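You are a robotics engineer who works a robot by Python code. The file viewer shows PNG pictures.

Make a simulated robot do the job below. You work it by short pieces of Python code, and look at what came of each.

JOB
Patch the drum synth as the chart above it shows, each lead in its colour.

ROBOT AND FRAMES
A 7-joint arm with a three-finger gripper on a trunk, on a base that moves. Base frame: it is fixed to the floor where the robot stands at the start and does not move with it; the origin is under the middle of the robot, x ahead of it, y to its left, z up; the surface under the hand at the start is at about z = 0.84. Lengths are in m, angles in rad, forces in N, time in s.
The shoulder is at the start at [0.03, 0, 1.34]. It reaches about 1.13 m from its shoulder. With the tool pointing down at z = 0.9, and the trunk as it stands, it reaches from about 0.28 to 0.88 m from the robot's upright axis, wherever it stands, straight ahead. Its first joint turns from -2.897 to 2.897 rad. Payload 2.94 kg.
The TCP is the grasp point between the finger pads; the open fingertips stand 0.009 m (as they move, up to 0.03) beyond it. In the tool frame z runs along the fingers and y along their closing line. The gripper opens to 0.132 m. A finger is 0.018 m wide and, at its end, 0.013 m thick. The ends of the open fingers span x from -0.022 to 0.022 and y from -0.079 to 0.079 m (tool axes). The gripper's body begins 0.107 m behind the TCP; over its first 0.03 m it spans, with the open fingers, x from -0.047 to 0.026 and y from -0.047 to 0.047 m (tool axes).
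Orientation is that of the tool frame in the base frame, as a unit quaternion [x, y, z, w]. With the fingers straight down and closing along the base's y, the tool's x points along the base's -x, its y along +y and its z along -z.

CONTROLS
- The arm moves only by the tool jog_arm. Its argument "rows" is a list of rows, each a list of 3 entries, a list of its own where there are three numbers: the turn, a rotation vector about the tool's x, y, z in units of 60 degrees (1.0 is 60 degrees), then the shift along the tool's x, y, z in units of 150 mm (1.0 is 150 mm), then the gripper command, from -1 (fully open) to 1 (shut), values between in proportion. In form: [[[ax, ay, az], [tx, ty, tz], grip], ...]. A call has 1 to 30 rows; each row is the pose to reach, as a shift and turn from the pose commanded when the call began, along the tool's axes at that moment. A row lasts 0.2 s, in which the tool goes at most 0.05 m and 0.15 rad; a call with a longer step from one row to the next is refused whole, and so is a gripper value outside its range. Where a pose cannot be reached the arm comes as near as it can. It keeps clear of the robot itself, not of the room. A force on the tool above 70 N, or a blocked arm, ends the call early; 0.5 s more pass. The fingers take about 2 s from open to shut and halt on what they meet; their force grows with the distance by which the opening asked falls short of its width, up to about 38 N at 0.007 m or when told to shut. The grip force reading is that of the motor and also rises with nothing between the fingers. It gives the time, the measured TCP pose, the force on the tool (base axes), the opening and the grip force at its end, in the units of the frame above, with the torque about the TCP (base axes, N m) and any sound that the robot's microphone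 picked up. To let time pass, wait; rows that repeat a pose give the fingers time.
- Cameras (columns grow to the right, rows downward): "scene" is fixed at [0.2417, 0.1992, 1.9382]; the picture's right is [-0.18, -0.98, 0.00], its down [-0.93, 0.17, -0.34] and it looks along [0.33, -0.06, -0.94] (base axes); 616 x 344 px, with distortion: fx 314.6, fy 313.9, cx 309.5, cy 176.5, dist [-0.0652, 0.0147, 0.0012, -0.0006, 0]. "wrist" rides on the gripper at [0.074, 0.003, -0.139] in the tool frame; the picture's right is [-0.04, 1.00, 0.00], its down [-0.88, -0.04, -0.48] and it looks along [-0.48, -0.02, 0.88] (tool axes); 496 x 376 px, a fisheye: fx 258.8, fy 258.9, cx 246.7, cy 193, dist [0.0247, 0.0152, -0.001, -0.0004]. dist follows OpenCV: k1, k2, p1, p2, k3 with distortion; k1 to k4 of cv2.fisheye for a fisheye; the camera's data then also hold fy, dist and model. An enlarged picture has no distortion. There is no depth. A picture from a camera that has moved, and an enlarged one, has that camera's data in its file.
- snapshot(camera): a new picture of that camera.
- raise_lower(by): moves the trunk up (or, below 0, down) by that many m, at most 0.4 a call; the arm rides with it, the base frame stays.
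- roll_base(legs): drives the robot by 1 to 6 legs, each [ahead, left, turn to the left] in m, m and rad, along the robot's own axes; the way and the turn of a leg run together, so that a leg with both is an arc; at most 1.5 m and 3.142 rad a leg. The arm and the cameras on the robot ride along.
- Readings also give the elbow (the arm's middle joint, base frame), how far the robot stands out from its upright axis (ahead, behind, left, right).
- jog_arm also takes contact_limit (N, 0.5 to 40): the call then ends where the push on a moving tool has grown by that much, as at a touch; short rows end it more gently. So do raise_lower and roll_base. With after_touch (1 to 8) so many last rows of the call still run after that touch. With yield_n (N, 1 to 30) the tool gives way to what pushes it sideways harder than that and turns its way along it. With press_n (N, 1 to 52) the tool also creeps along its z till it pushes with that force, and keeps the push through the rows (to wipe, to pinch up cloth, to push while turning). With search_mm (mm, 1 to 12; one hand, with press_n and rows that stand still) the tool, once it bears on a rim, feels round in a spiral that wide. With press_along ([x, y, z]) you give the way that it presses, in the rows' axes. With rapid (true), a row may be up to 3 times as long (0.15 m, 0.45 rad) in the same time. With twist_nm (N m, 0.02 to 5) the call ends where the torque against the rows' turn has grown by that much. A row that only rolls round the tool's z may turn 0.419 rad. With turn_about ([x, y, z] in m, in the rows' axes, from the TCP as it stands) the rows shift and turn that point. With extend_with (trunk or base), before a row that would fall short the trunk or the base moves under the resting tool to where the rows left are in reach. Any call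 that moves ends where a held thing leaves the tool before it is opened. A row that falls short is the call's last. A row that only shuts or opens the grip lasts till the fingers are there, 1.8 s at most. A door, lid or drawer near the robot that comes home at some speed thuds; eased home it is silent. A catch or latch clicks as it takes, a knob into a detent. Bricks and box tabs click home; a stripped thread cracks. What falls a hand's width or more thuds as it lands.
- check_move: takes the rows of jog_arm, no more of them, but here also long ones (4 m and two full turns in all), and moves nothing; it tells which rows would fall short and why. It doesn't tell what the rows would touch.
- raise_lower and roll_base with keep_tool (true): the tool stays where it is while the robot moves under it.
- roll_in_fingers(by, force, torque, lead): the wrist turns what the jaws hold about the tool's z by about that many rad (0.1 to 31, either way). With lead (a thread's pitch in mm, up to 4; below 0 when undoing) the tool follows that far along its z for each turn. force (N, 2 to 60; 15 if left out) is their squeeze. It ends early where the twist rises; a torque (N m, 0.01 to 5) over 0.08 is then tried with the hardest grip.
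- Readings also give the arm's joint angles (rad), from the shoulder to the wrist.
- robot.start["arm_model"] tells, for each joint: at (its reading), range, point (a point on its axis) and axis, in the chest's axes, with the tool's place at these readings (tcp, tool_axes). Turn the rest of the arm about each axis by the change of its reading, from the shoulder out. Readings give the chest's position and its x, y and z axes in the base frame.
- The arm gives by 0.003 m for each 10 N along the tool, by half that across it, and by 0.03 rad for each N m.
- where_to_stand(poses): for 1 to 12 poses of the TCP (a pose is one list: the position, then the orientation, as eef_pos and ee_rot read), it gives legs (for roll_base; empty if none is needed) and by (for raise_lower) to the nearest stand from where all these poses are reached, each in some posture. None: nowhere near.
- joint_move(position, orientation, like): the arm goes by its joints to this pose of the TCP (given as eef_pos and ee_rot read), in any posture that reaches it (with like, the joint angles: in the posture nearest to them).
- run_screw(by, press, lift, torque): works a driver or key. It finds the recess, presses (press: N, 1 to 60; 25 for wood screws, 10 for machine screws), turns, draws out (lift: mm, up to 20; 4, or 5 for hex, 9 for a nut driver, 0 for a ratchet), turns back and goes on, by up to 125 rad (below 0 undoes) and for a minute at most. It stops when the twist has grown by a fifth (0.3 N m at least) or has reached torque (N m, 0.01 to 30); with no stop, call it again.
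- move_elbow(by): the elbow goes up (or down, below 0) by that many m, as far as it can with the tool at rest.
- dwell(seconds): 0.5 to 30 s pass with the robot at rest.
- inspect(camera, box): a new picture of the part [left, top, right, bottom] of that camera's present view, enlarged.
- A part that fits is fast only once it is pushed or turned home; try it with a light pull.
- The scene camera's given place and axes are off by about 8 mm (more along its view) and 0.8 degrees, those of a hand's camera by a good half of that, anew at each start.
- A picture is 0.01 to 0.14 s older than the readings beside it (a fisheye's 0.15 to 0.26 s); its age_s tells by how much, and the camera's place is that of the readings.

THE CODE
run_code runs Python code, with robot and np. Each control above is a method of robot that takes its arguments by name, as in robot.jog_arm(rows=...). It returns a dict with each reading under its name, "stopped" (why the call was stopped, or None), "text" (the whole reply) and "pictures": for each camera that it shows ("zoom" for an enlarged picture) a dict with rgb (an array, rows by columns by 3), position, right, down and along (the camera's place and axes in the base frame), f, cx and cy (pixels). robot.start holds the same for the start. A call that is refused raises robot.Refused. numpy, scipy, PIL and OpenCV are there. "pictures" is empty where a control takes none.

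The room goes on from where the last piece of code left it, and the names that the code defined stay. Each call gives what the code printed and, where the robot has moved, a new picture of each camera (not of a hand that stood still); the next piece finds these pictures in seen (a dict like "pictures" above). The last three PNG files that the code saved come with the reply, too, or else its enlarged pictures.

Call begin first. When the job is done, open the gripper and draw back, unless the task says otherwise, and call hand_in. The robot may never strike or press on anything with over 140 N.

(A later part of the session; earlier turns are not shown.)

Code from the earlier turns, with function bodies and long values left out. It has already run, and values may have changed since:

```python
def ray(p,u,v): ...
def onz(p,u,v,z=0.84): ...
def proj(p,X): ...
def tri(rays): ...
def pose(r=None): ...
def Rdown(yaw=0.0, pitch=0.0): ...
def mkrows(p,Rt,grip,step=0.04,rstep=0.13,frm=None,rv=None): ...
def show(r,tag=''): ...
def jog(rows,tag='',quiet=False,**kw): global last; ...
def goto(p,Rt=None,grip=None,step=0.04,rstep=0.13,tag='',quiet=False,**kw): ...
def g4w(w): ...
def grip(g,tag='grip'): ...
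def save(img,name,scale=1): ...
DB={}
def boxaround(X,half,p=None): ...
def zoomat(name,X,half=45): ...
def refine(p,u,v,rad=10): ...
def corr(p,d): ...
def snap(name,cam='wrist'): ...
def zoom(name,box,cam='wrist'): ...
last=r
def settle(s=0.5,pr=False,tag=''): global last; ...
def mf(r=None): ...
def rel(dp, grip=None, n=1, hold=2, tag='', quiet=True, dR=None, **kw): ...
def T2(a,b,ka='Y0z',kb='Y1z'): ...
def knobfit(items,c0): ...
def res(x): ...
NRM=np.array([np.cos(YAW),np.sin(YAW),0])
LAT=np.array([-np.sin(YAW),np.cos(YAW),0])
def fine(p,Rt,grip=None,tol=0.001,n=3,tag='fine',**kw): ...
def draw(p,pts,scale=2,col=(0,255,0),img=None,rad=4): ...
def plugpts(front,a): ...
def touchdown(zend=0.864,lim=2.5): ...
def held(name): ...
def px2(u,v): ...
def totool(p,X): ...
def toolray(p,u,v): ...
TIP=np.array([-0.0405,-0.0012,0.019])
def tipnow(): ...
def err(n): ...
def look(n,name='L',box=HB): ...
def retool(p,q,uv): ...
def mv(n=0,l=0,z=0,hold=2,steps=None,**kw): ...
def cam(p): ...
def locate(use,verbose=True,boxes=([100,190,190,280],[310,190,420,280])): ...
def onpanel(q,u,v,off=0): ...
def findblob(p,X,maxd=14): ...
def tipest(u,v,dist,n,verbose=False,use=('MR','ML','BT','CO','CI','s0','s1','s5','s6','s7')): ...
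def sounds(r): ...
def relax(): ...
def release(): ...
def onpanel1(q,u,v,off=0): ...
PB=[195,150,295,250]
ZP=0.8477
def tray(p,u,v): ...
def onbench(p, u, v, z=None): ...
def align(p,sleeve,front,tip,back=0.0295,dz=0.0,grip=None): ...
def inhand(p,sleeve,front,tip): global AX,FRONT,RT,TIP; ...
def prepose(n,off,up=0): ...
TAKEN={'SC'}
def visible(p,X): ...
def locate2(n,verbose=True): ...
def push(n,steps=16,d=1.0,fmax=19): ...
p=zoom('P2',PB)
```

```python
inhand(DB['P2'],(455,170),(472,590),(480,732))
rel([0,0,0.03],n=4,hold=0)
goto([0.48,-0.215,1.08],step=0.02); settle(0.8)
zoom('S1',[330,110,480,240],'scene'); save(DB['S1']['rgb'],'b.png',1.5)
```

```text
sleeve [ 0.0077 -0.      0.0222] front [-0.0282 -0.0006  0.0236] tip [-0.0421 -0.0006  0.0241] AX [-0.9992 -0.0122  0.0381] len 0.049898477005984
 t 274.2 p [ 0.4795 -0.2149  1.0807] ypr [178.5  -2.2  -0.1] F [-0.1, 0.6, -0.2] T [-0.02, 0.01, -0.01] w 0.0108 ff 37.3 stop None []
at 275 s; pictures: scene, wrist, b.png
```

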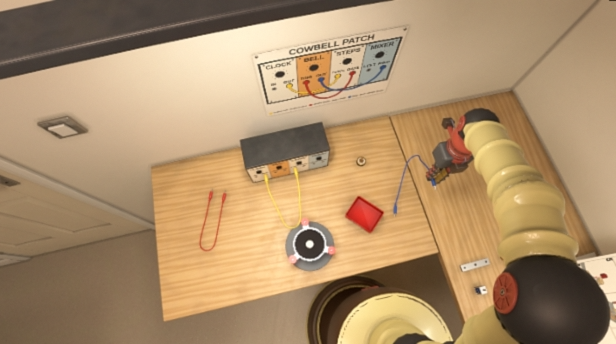

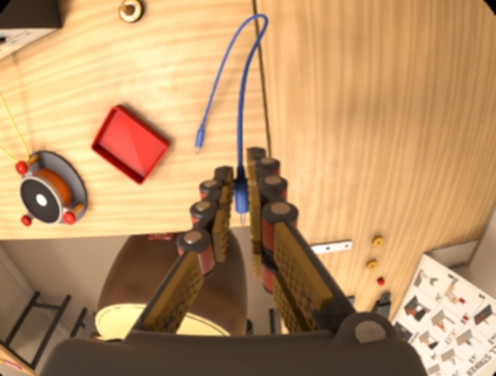

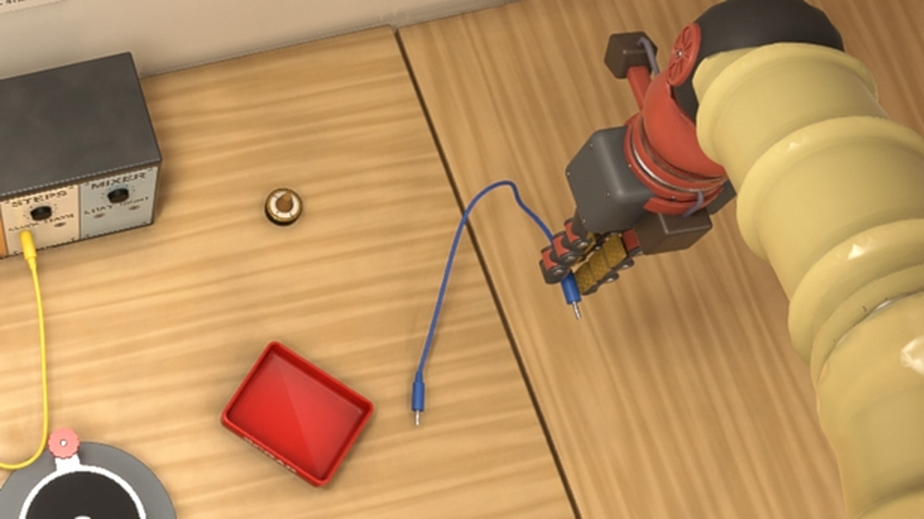

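```python
goto([0.48,-0.235,1.10],step=0.01,quiet=True)
last=robot.raise_lower(by=0.18); show(last); settle(2.0)
zoom('S1',[340,100,520,250],'scene'); save(DB['S1']['rgb'],'b.png',1.5); snap('H0')
```

```text
t 282.3 p [ 0.4806 -0.2366  1.279 ] ypr [178.5  -2.2   0. ] F [0.0, 0.2, -0.8] T [0.0, -0.01, -0.01] w 0.0108 ff 37.9 stop None []
at 285 s; pictures: scene, wrist, b.png
```

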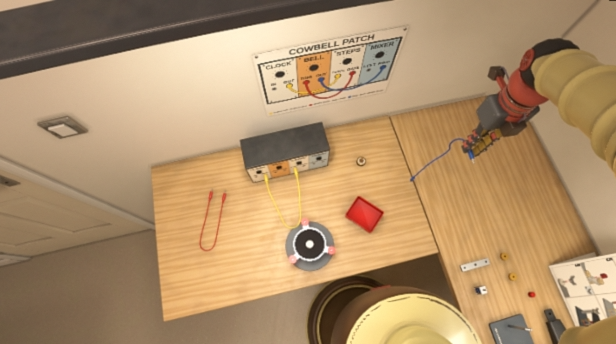

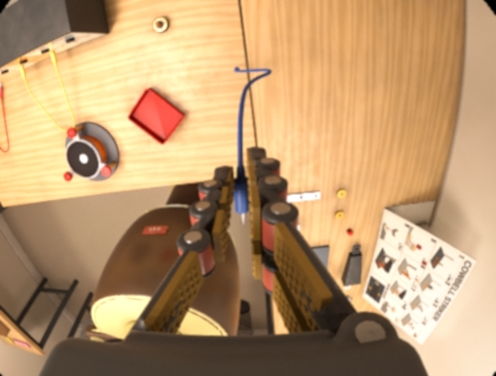

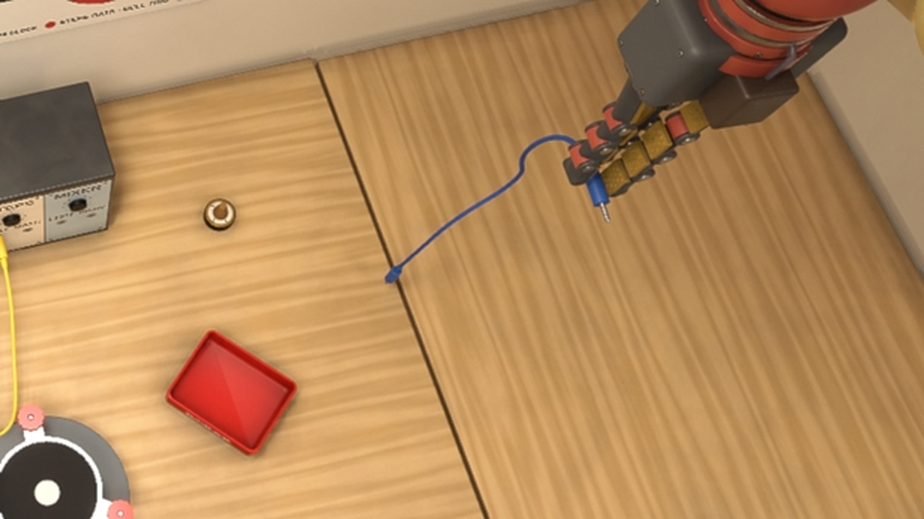

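```python
Xh,e=tri([ray(DB['S1'],391/1.5,276/1.5),ray(DB['H0'],237,69)]); print(Xh,e,Xh-pose()[0])
goto([0.54,-0.22,1.29],Rdown(np.radians(-100),np.radians(2)),rstep=0.07,step=0.01)
print(last['joint angles'])
goto([0.58,-0.18,1.29],RT,rstep=0.07,step=0.01); settle(2.0,True); print(last['joint angles'])
zoom('S1',[310,80,520,250],'scene'); save(DB['S1']['rgb'],'b.png',1.5); snap('H0')
```

```text
[ 0.5346 -0.223   0.893 ] [np.float64(0.0009051435952279959), np.float64(0.0009051435952280506)] [ 0.0544  0.0131 -0.3862]
 t 289.5 p [ 0.5405 -0.22    1.2903] ypr [-100.1   -1.9    0.1] F [0.1, 0.0, -0.3] T [0.0, -0.03, 0.01] w 0.0108 ff 37.7 stop None []
[0.394, 0.176, 0.257, 1.67, -0.037, 1.028, 1.374]
 t 295.2 p [ 0.5786 -0.1813  1.2902] ypr [ 3.4 -2.4 -0.2] F [0.6, -0.1, 1.1] T [0.01, -0.02, 0.01] w 0.0108 ff 38.2 stop None []
 t 297.3 p [ 0.5786 -0.1813  1.2903] ypr [ 3.4 -2.4 -0.2] F [-0.9, -0.2, -0.3] T [0.01, 0.02, 0.02] w 0.0108 ff 37.7 stop None []
[0.326, 0.201, 0.264, 1.625, 0.017, 1.009, -0.393]
at 297 s; pictures: scene, wrist, b.png
```

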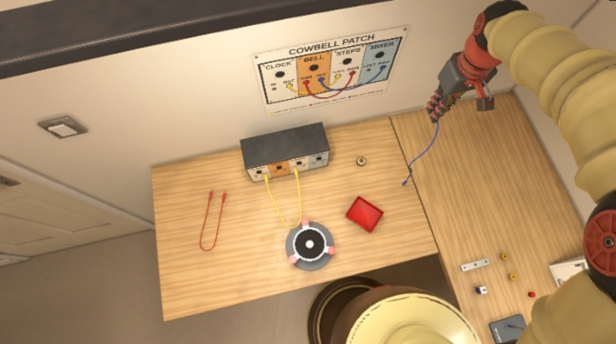

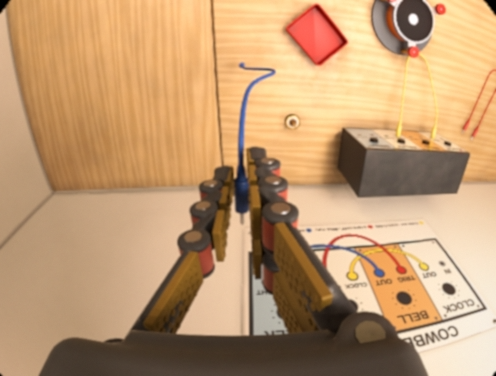

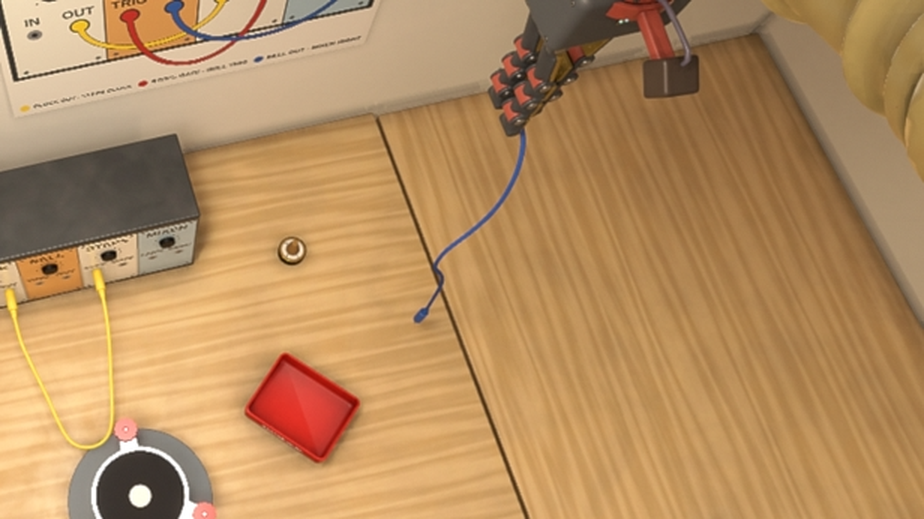

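```python
goto([0.615,-0.18,1.325],RT,step=0.01,quiet=True)
goto([0.625,0.01,1.325],RT,step=0.01); settle(2.0)
last=robot.raise_lower(by=-0.06); show(last); settle(1.5)
zoom('S1',[260,100,420,240],'scene'); save(DB['S1']['rgb'],'b.png',1.5); snap('H0')
```

```text
t 303.7 p [0.6229 0.0101 1.3253] ypr [ 4.  -1.8 -0.3] F [-0.1, 0.1, -0.6] T [0.01, -0.01, 0.01] w 0.0108 ff 37.9 stop None []
 t 307.3 p [0.6239 0.01   1.2661] ypr [ 3.9 -1.8 -0.2] F [0.2, -0.4, 0.2] T [0.01, 0.02, -0.03] w 0.0108 ff 37.7 stop None []
at 309 s; pictures: scene, wrist, b.png
```

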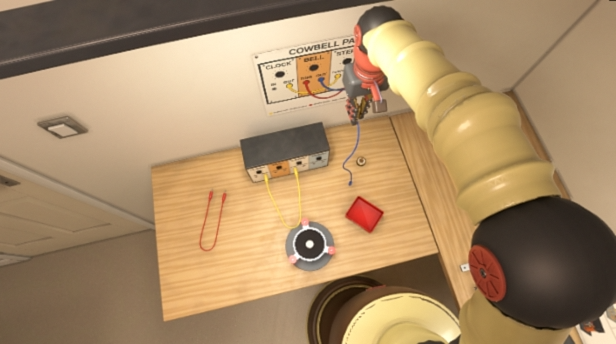

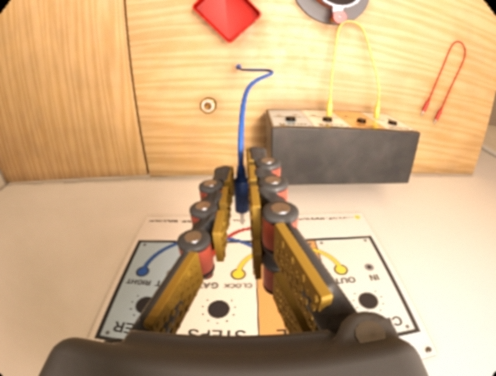

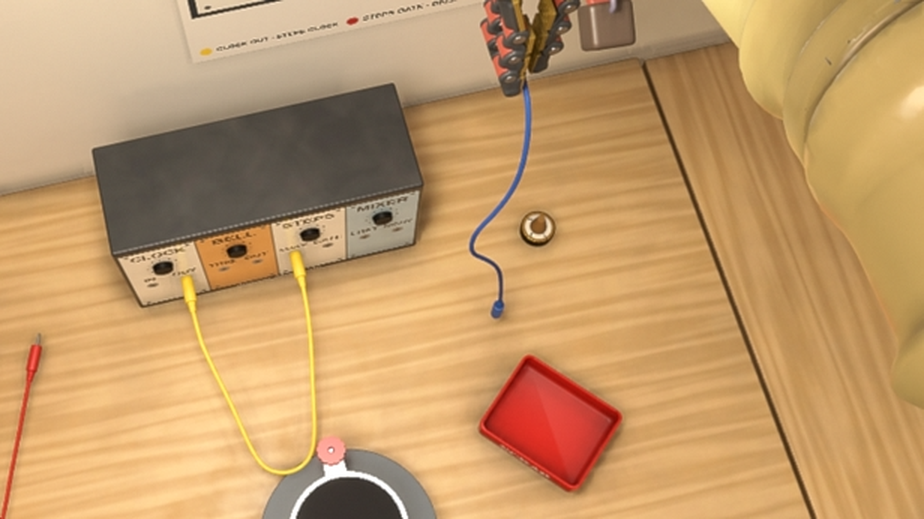

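```python
print(tri([ray(DB['S1'],497/1.5,311/1.5),ray(DB['H0'],239,67)]))
goto([0.624,0.015,1.245],RT,step=0.005,quiet=True)
goto([0.61,0.09,1.20],RT,step=0.008,quiet=True)
last=robot.raise_lower(by=-0.06); show(last); settle(1.0)
zoom('S1',[260,120,400,240],'scene'); save(DB['S1']['rgb'],'b.png',1.5); snap('H0')
```

```text
(array([ 0.5653, -0.0064,  0.8752]), [np.float64(0.0006851151310111589), np.float64(0.0006851151310111568)])
 t 314.4 p [0.6089 0.0917 1.1412] ypr [ 3.4 -2.2 -0.1] F [-0.2, 1.0, -0.1] T [0.0, 0.02, 0.0] w 0.0108 ff 37.8 stop None []
at 316 s; pictures: scene, wrist, b.png
```

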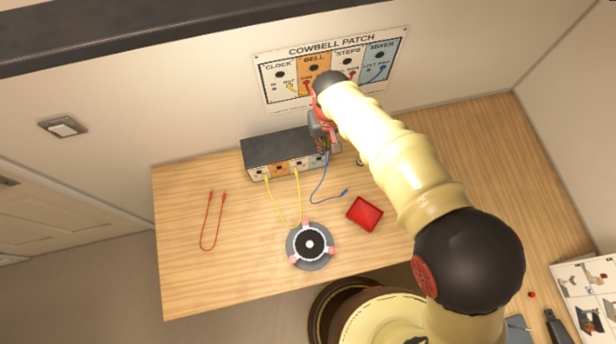

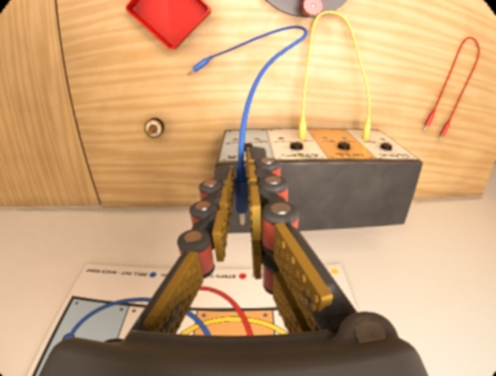

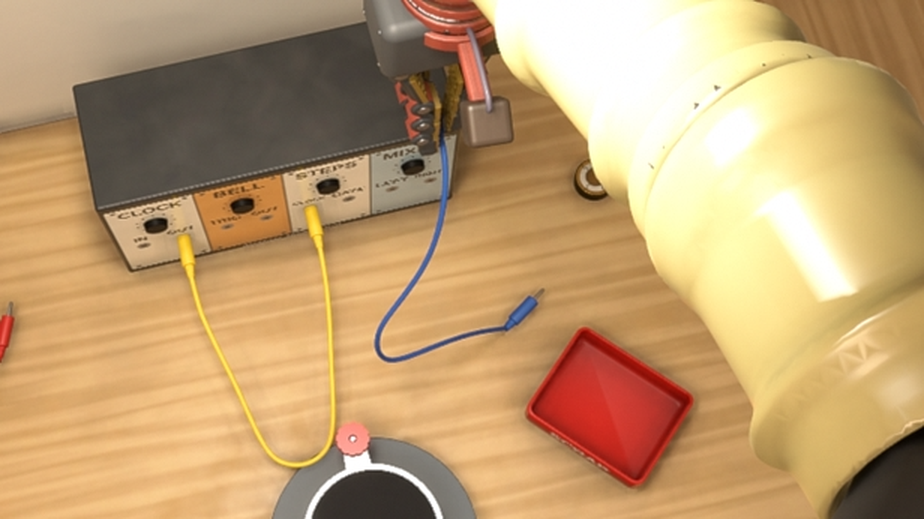

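```python
goto([0.595,0.14,1.12],RT,step=0.01,quiet=True)
last=robot.raise_lower(by=-0.06); show(last)
goto([0.588,0.205,0.99],RT,step=0.01); settle(0.5)
zoom('S1',[260,120,400,260],'scene'); save(DB['S1']['rgb'],'b.png',1.5); snap('H0')
```

```text
t 322.4 p [0.5954 0.1376 1.0629] ypr [ 3.8 -2.3 -0.1] F [0.3, 0.6, -0.2] T [0.0, -0.01, -0.02] w 0.0108 ff 37.9 stop None []
 t 325.0 p [0.5866 0.2054 0.9878] ypr [ 3.9 -2.3 -0.3] F [-0.1, 0.5, -0.3] T [-0.01, -0.03, -0.01] w 0.0108 ff 37.9 stop None []
at 326 s; pictures: scene, wrist, b.png
```

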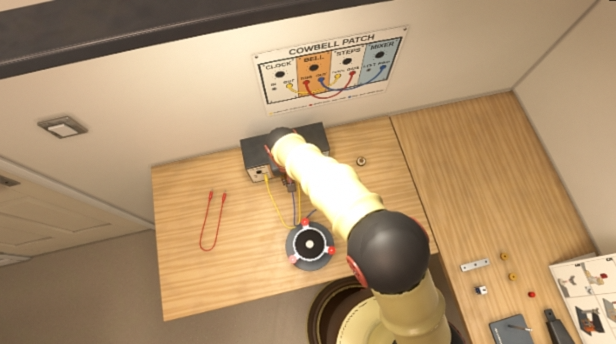

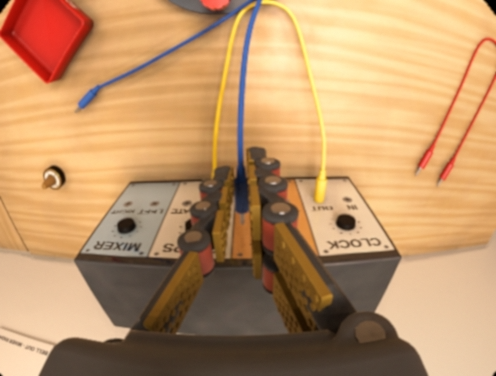

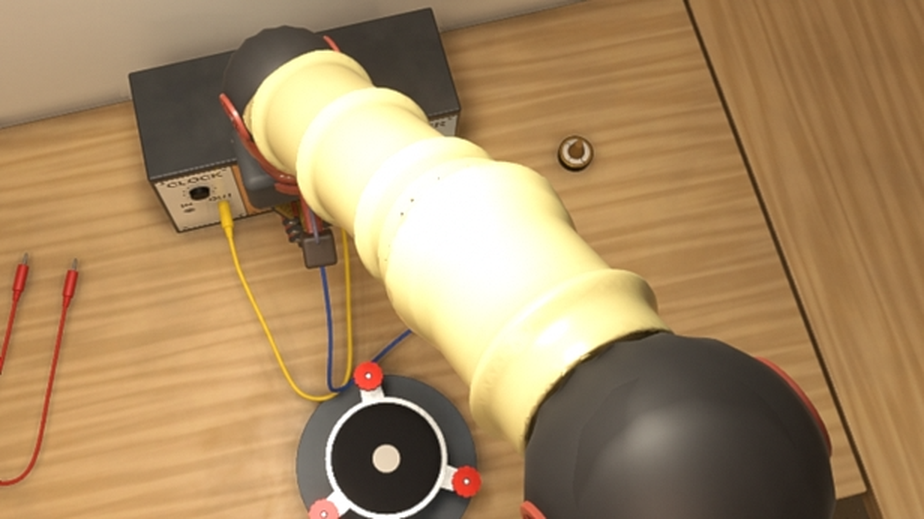

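```python
p,Rt=prepose('BO',0.014,0.02); goto(p,Rt,step=0.008,contact_limit=6); settle(0.5)
p,Rt=prepose('BO',0.008); goto(p,Rt,step=0.005,contact_limit=6); settle(0.8,True)
E=locate2('BO')
```

```text
t 331.7 p [0.592  0.2132 0.9419] ypr [ 3.8 -2.2 -0.2] F [-0.4, 0.8, -0.2] T [0.03, -0.02, 0.04] w 0.0108 ff 37.8 stop None []
 t 333.9 p [0.597  0.2164 0.9241] ypr [ 3.2 -2.2 -0.3] F [0.0, 0.3, -0.4] T [-0.01, -0.01, 0.0] w 0.0108 ff 38.5 stop None []
 t 334.7 p [0.5971 0.2165 0.9242] ypr [ 3.2 -2.2 -0.3] F [0.8, 1.0, 0.2] T [-0.01, 0.0, 0.0] w 0.0108 ff 37.7 stop None []
loc [-0.6  0.  -0.9] {'s2': 0.1, 'SG': 0.1, 's1': 0.2, 's0': 0.1, 's6': 0.1, 's7': 0.1}
TIP n,l,z [-8.9   0.28  0.51] axis yaw,pitch err [-0.4 -0.1]
at 335 s; pictures: scene, wrist, L.png
```

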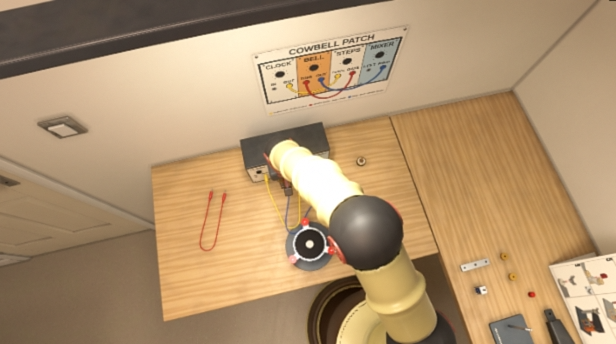

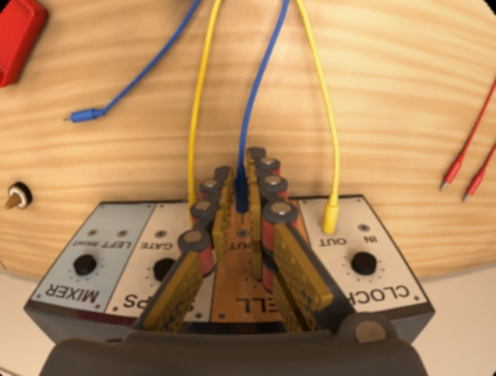

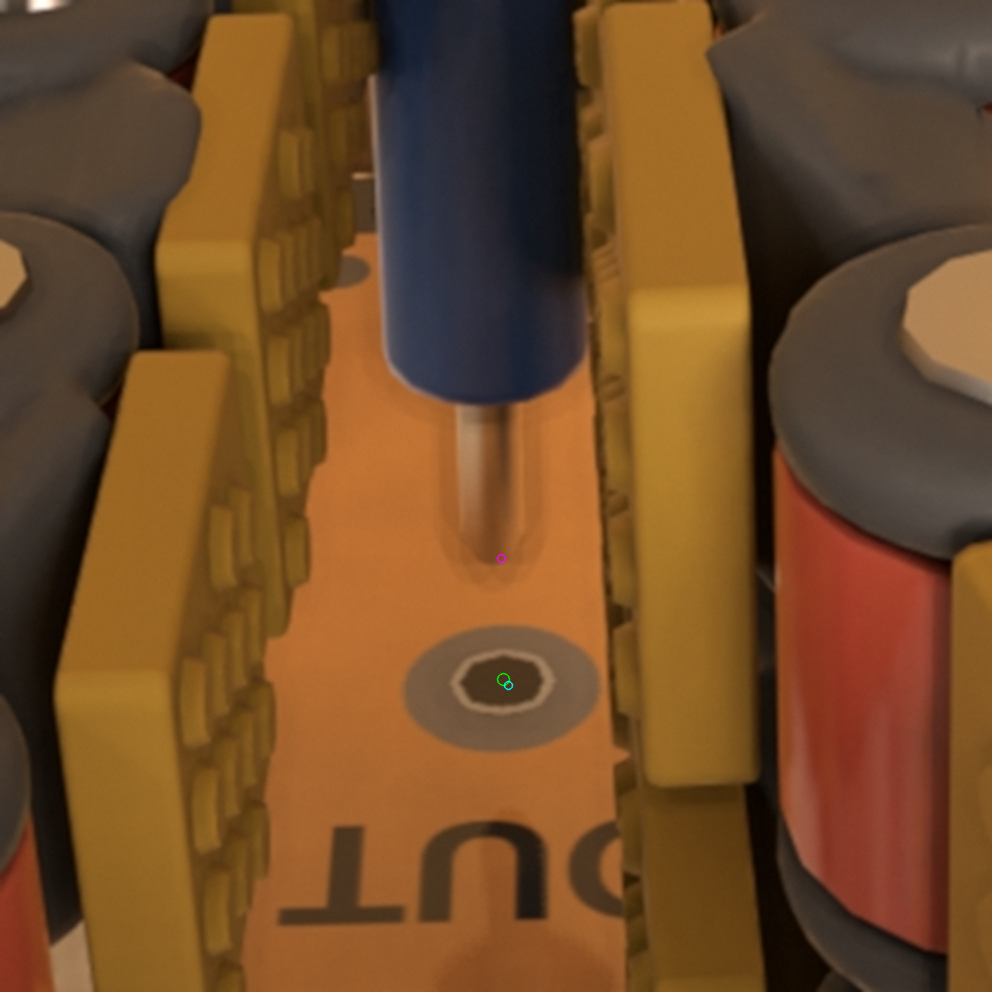

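```python
TIP[1]-=0.0004
mv(6.8,0.1,-0.4); settle(0.6,True); E=locate2('BO')
```

```text
t 337.1 p [0.6048 0.214  0.9219] ypr [ 3.2 -2.2 -0.3] F [0.4, -0.1, -0.8] T [-0.02, 0.03, -0.03] w 0.0108 ff 37.9 stop None []
loc [ 0.2  0.8 -0.3] {'s2': 0.1, 'SG': 0.2, 's1': 0.2, 's0': 0.1, 's6': 0.0}
TIP n,l,z [-1.25 -0.44 -0.31] axis yaw,pitch err [-0.4 -0.1]
at 337 s; pictures: scene, wrist, L.png
```

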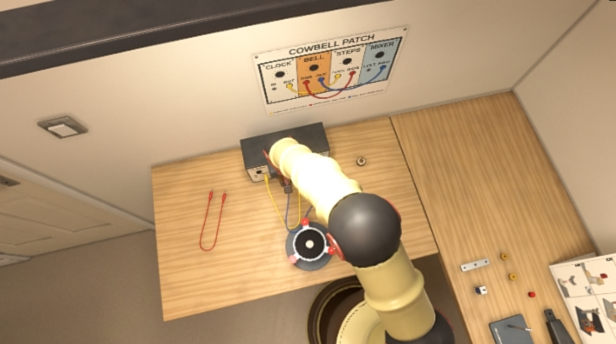

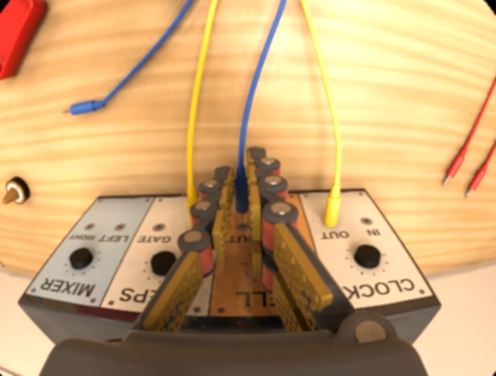

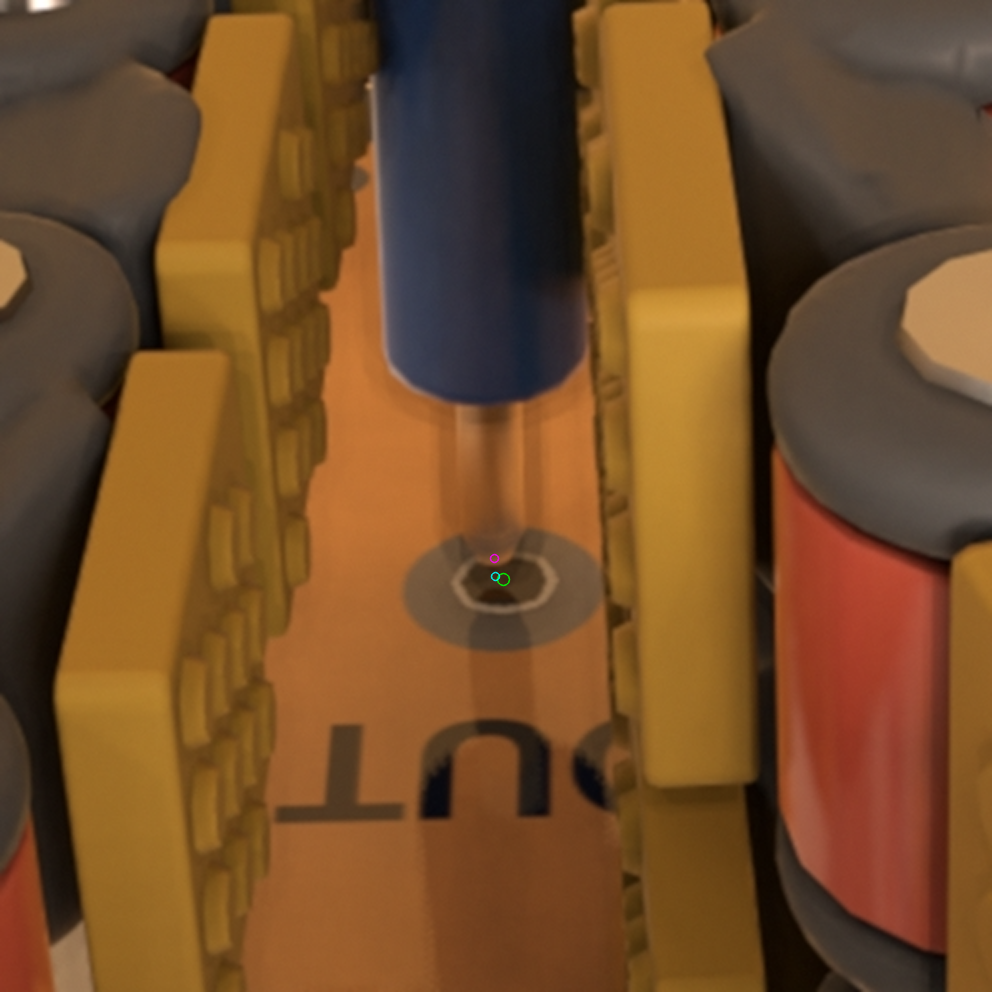

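```python
mv(0,0.4,0.2)
r=mv(6.5,0,0,hold=0,steps=13,contact_limit=5); settle(0.5,True); print(mf()); E=locate2('BO')
def seat():
    for i in range(4):
        if -(mf()@NRM)>12: break
        mv(0.8,0,0,hold=3); f=mf(); print('seat',np.round([f@NRM,f@LAT,f[2]],1),sounds(last))
if E[0]>2.5:
    sn=push('BO')
    if sn is not None: seat()
    E=locate2('BO')
```

```text
t 341.3 p [0.6112 0.2168 0.9222] ypr [ 3.4 -1.9 -0.3] F [-3.2, 2.1, 0.3] T [0.02, 0.06, 0.05] w 0.0108 ff 37.7 stop None []
[-3.82  1.15  0.07]
loc [0.1 0.3 0.1] {'s2': 0.2, 'SG': 0.2, 's1': 0.2, 's0': 0.1, 's6': 0.2, 's7': 0.2}
TIP n,l,z [ 4.67 -0.09 -0.02] axis yaw,pitch err [-0.3 -0.3]
0 [ 5.4  1.2 -0.2] F [-3.5  1.6  0.1] []
1 [7.2 0.5 0.6] F [-3.2  0.4 -0.3] []
2 [7.3 0.4 0.6] F [-2.3  0.  -2.2] []
3 [ 8.9  0.1 -0.3] F [-3.5 -1.4 -1. ] []
4 [ 8.7 -0.2 -0. ] F [-5.2  0.1 -0.2] []
5 [ 9.1 -0.3 -0.2] F [-6.5  1.4  0. ] []
6 [10.2  0.2 -0.5] F [-7.6 -0.   1. ] []
7 [10.7  0.2 -0.5] F [-9.6  0.1  2.1] []
8 [10.5  0.4  0.9] F [-10.3   0.1   2.9] []
9 [13.5  0.7 -1.2] F [-11.3   0.9   2.5] []
10 [13.5  0.8 -1.2] F [-8.3 -0.4  2. ] []
11 [13.7 -0.2  0.5] F [-8.8 -0.2  2.3] ['heard: snap']
12 [14.6  1.3 -0.4] F [-9.4 -0.2  2.3] []
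seat [-13.3   0.7   3.2] []
loc [-0.9 -0.7 -0.4] {'s2': 0.3, 'SG': 0.2, 's1': 0.0, 'ML': 0.4, 's0': 0.2, 's6': 0.1}
TIP n,l,z [14.35 -0.07 -0.35] axis yaw,pitch err [-0.1 -0.6]
at 354 s; pictures: scene, wrist, L.png
```

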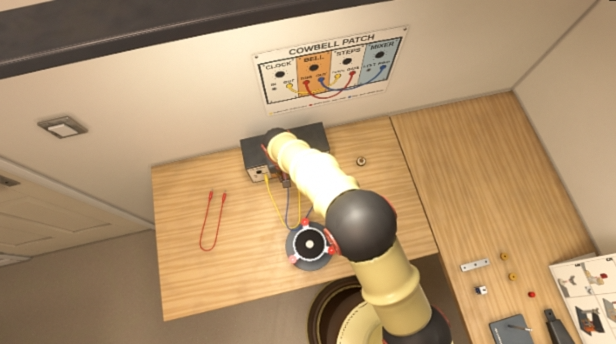

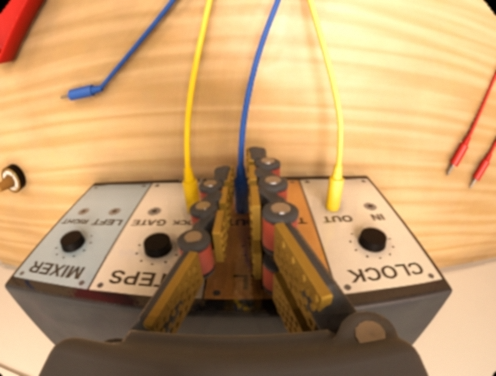

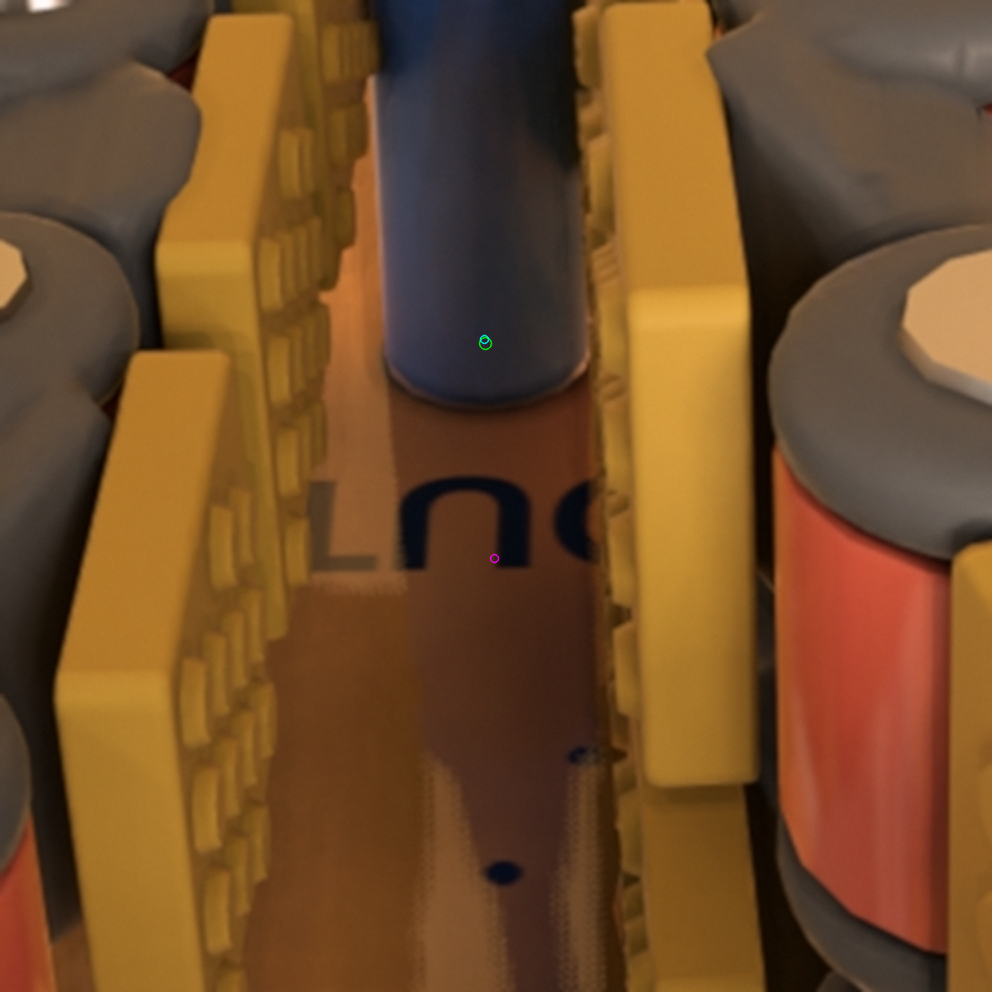

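```python
TAKEN.add('BO')
pf=snap('F0')
relax(); release()
s_=onz(pf,103,88,ZP); t_=onz(pf,62,98,ZP); a=(t_-s_)/np.linalg.norm(t_-s_); yawp=np.arctan2(a[1],a[0]); print(s_,t_,np.degrees(yawp))
goto([0.56,0.12,0.99],Rdown(np.radians(-30)),grip=g4w(0.04),quiet=True)
goto(np.r_[(s_+a*0.006)[:2],0.93],Rdown(yawp,np.radians(2)),grip=g4w(0.04),quiet=True); settle(0.8,True)
p=zoom('P0',[185,105,305,225]); save(p['rgb'],'a.png',2)
```

```text
relax [-9.7 -0.2  2.4] []
relax [-5.8 -0.6 -0.3] []
relax [-2.8  0.6 -2. ] []
relax [-0.5 -0.1 -3.4] []
relax [ 2.6 -0.5 -4.8] []
relax [ 0.9 -1.5 -1.6] []
grip t 360.7 p [0.6199 0.2171 0.9225] ypr [ 3.3 -2.  -0.5] F [-0.1, 1.0, -0.9] T [-0.01, 0.02, -0.01] w 0.0192 ff 0.1 stop None []
[0.561  0.091  0.8477] [0.5651 0.0421 0.8477] -85.14266177326334
 t 368.9 p [0.5622 0.0852 0.9295] ypr [-85.1  -2.    0.2] F [0.3, -0.3, 0.5] T [0.01, 0.0, 0.02] w 0.0404 ff 0.0 stop None []
at 369 s; pictures: scene, wrist, a.png
```

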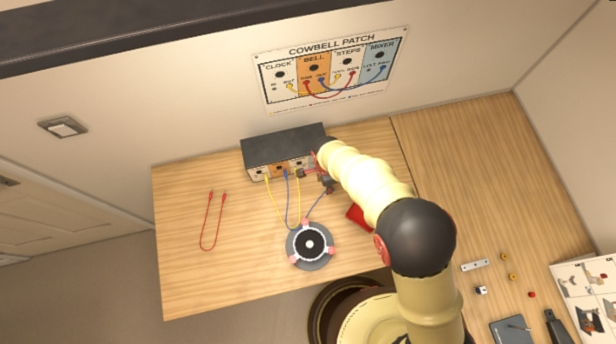

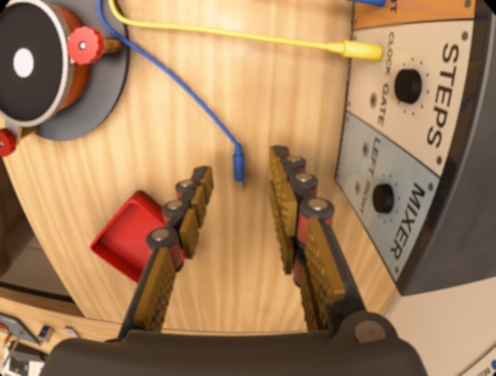

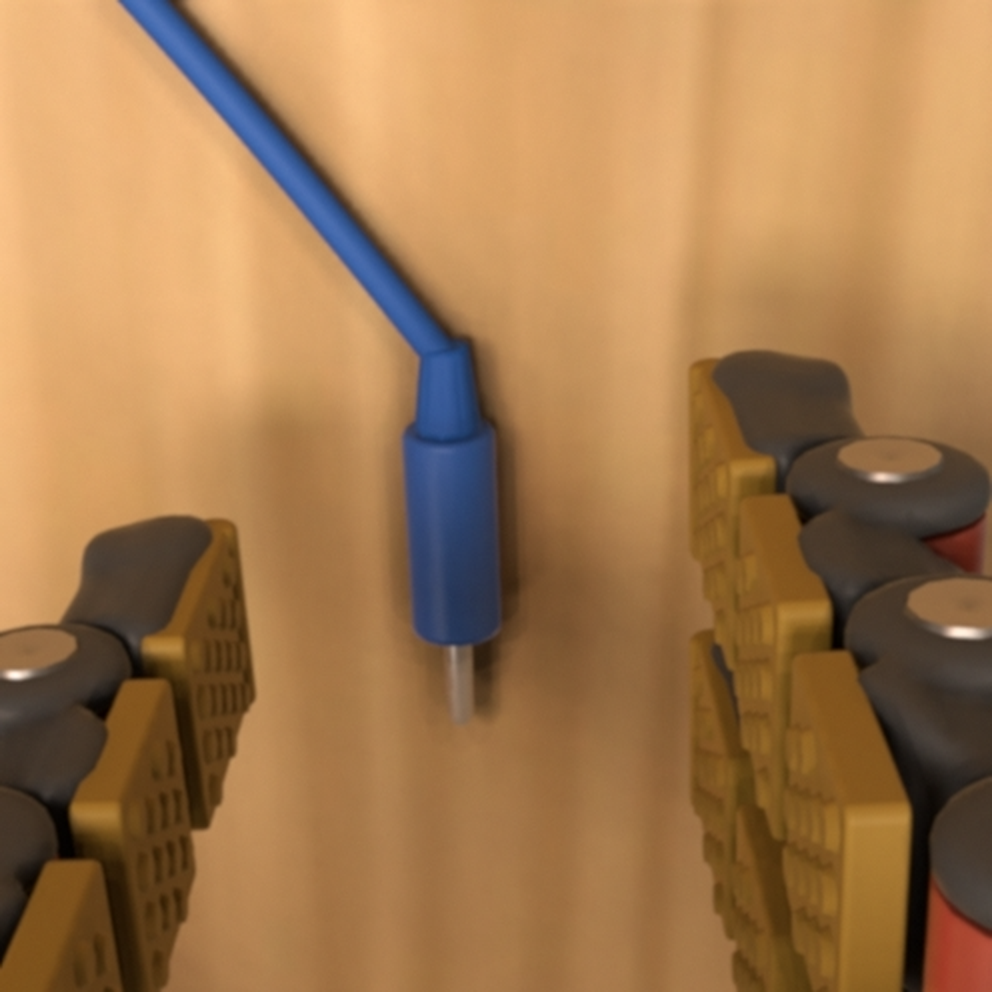

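```python
align(p,(444,345),(457,624),(460,720),dz=-0.04,grip=g4w(0.026)); settle(0.5,True)
p=zoom('P0',PB); save(p['rgb'],'a.png',2)
```

```text
len 0.0493 0.0357 dyaw -1.0 shift [ -3.2  -3.1 -40. ]
 t 371.8 p [0.5601 0.0837 0.8881] ypr [-85.9  -2.2  -0.2] F [0.7, -0.6, -0.5] T [-0.01, 0.02, 0.0] w 0.0262 ff 0.0 stop None []
at 372 s; pictures: scene, wrist, a.png
```

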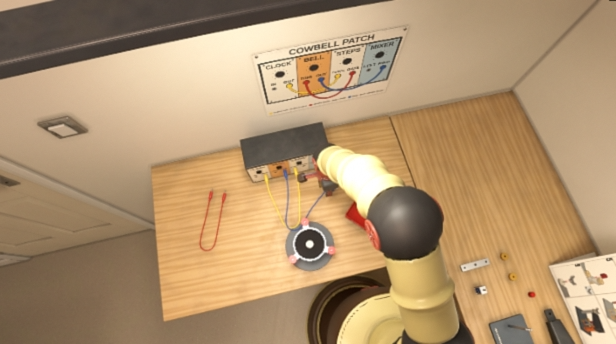

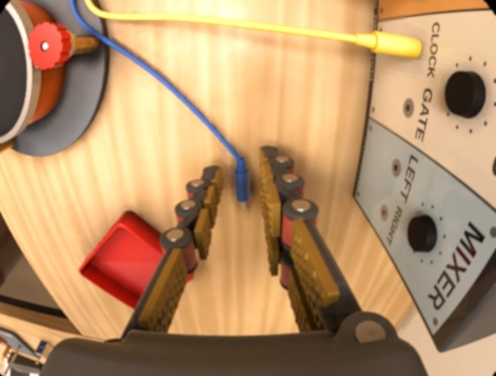

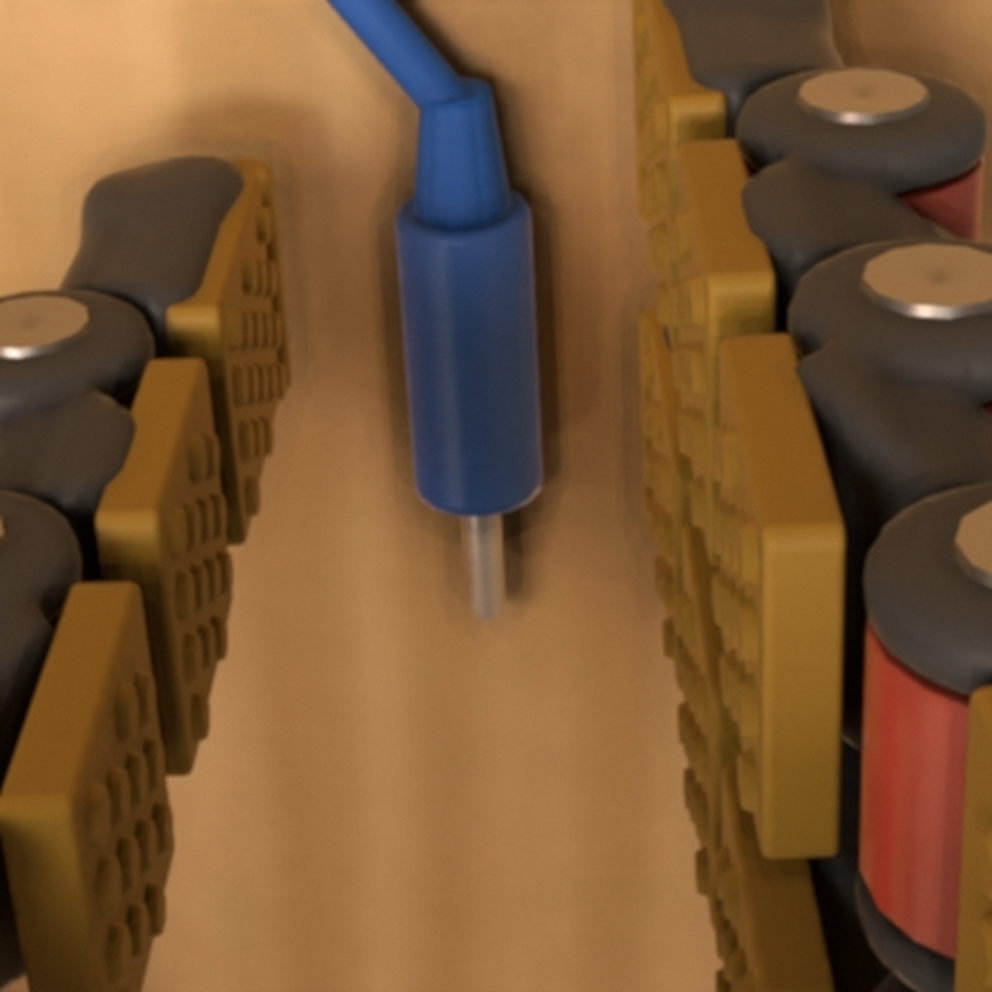

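```python
align(p,(457,91),(479,482),(487,616),dz=-0.005)
touchdown(); rel([0,0,0.0005],hold=2); show(last)
p=zoom('P1',PB)
grip(g4w(0.015)); grip(1.0); settle(0.5,True)
p=zoom('P2',PB); save(np.hstack([DB['P1']['rgb'],p['rgb']]),'a.png',2)
```

```text
len 0.0495 0.0357 dyaw 0.0 shift [-0.4 -0.1 -5. ]
 t 376.0 p [0.5598 0.0828 0.8716] ypr [-85.9  -1.9  -0.1] F [-0.7, -0.4, 0.5] T [0.0, -0.01, 0.02] w 0.0262 ff 0.1 stop stopped in row 7: the force on the tool changed by as much as was asked; the commanded pose now lies on the row's line, as far along as the tool got []
 t 376.7 p [0.5598 0.0827 0.8717] ypr [-86.   -2.1  -0.1] F [0.8, 0.1, -0.2] T [0.01, -0.02, 0.03] w 0.0262 ff 0.0 stop None []
grip t 377.7 p [0.5596 0.0828 0.8721] ypr [-86.   -2.1  -0.1] F [-0.5, 0.1, -0.4] T [0.01, -0.02, -0.02] w 0.0152 ff 0.0 stop None []
grip t 378.9 p [0.5597 0.0823 0.8708] ypr [-86.   -2.2  -0.2] F [0.6, -0.6, -0.8] T [0.02, 0.01, 0.0] w 0.011 ff 37.3 stop None []
 t 379.4 p [0.5597 0.0823 0.8708] ypr [-86.   -2.2  -0.2] F [0.3, -0.1, 0.1] T [-0.02, -0.02, 0.02] w 0.011 ff 37.6 stop None []
at 379 s; pictures: scene, wrist, a.png
```

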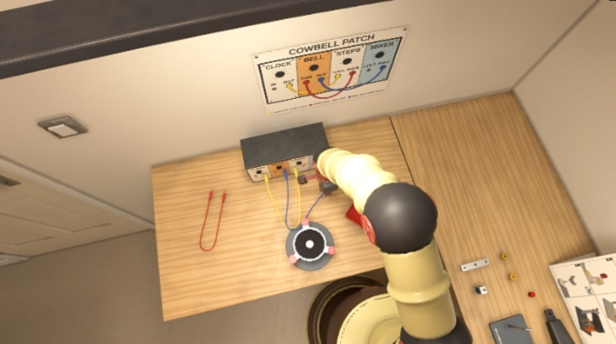

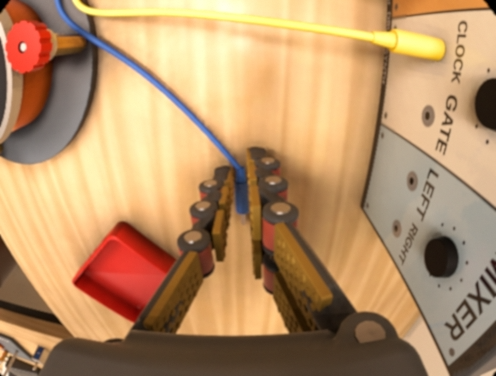

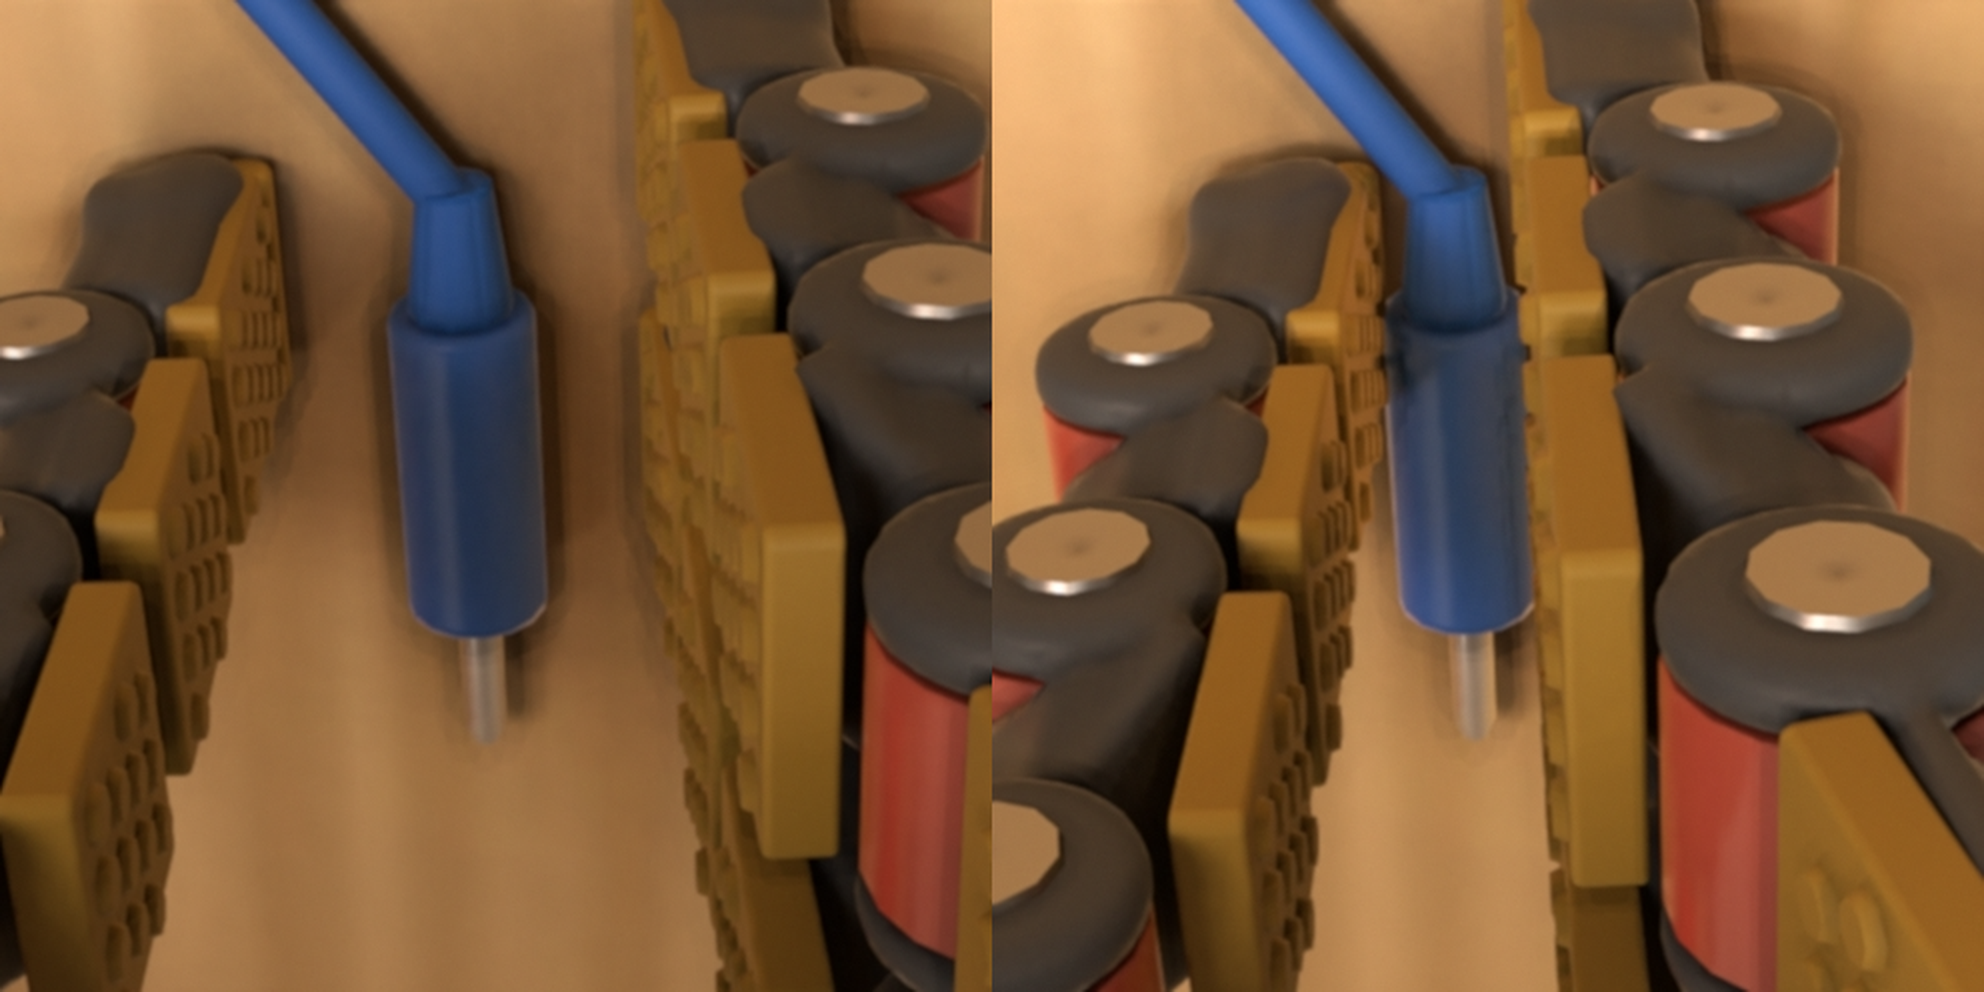

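```python
inhand(DB['P2'],(1447-992,182),(1467-992,596),(1475-992,737))
rel([0.003,0,0.035],n=5,hold=0)
p,Rt=prepose('MR',0.03,0.005); goto(p,Rt,step=0.01,rstep=0.07); settle(0.6)
p,Rt=prepose('MR',0.008); goto(p,Rt,step=0.005); settle(0.8,True)
E=locate2('MR')
```

```text
sleeve [ 0.0066 -0.0001  0.0228] front [-0.0291 -0.0004  0.0242] tip [-0.043  -0.0004  0.0247] AX [-0.9992 -0.0068  0.0381] len 0.049648238909806616
 t 385.7 p [0.5829 0.0746 0.9257] ypr [ 3.3 -2.2 -0.4] F [0.1, 0.0, -0.1] T [0.01, 0.0, 0.02] w 0.011 ff 37.6 stop None []
 t 387.7 p [0.6037 0.0738 0.923 ] ypr [ 3.7 -2.2  0. ] F [0.1, 0.2, 0.1] T [0.03, 0.02, 0.01] w 0.011 ff 37.9 stop None []
 t 388.5 p [0.6034 0.0738 0.9232] ypr [ 3.7 -2.3  0. ] F [0.8, 0.4, -0.9] T [-0.03, 0.0, 0.0] w 0.011 ff 37.9 stop None []
loc [-0.6  0.1  0.3] {'s2': 0.2, 's3': 0.2}
TIP n,l,z [-8.66 -0.69  0.69] axis yaw,pitch err [0.3 0.1]
at 388 s; pictures: scene, wrist, L.png
```

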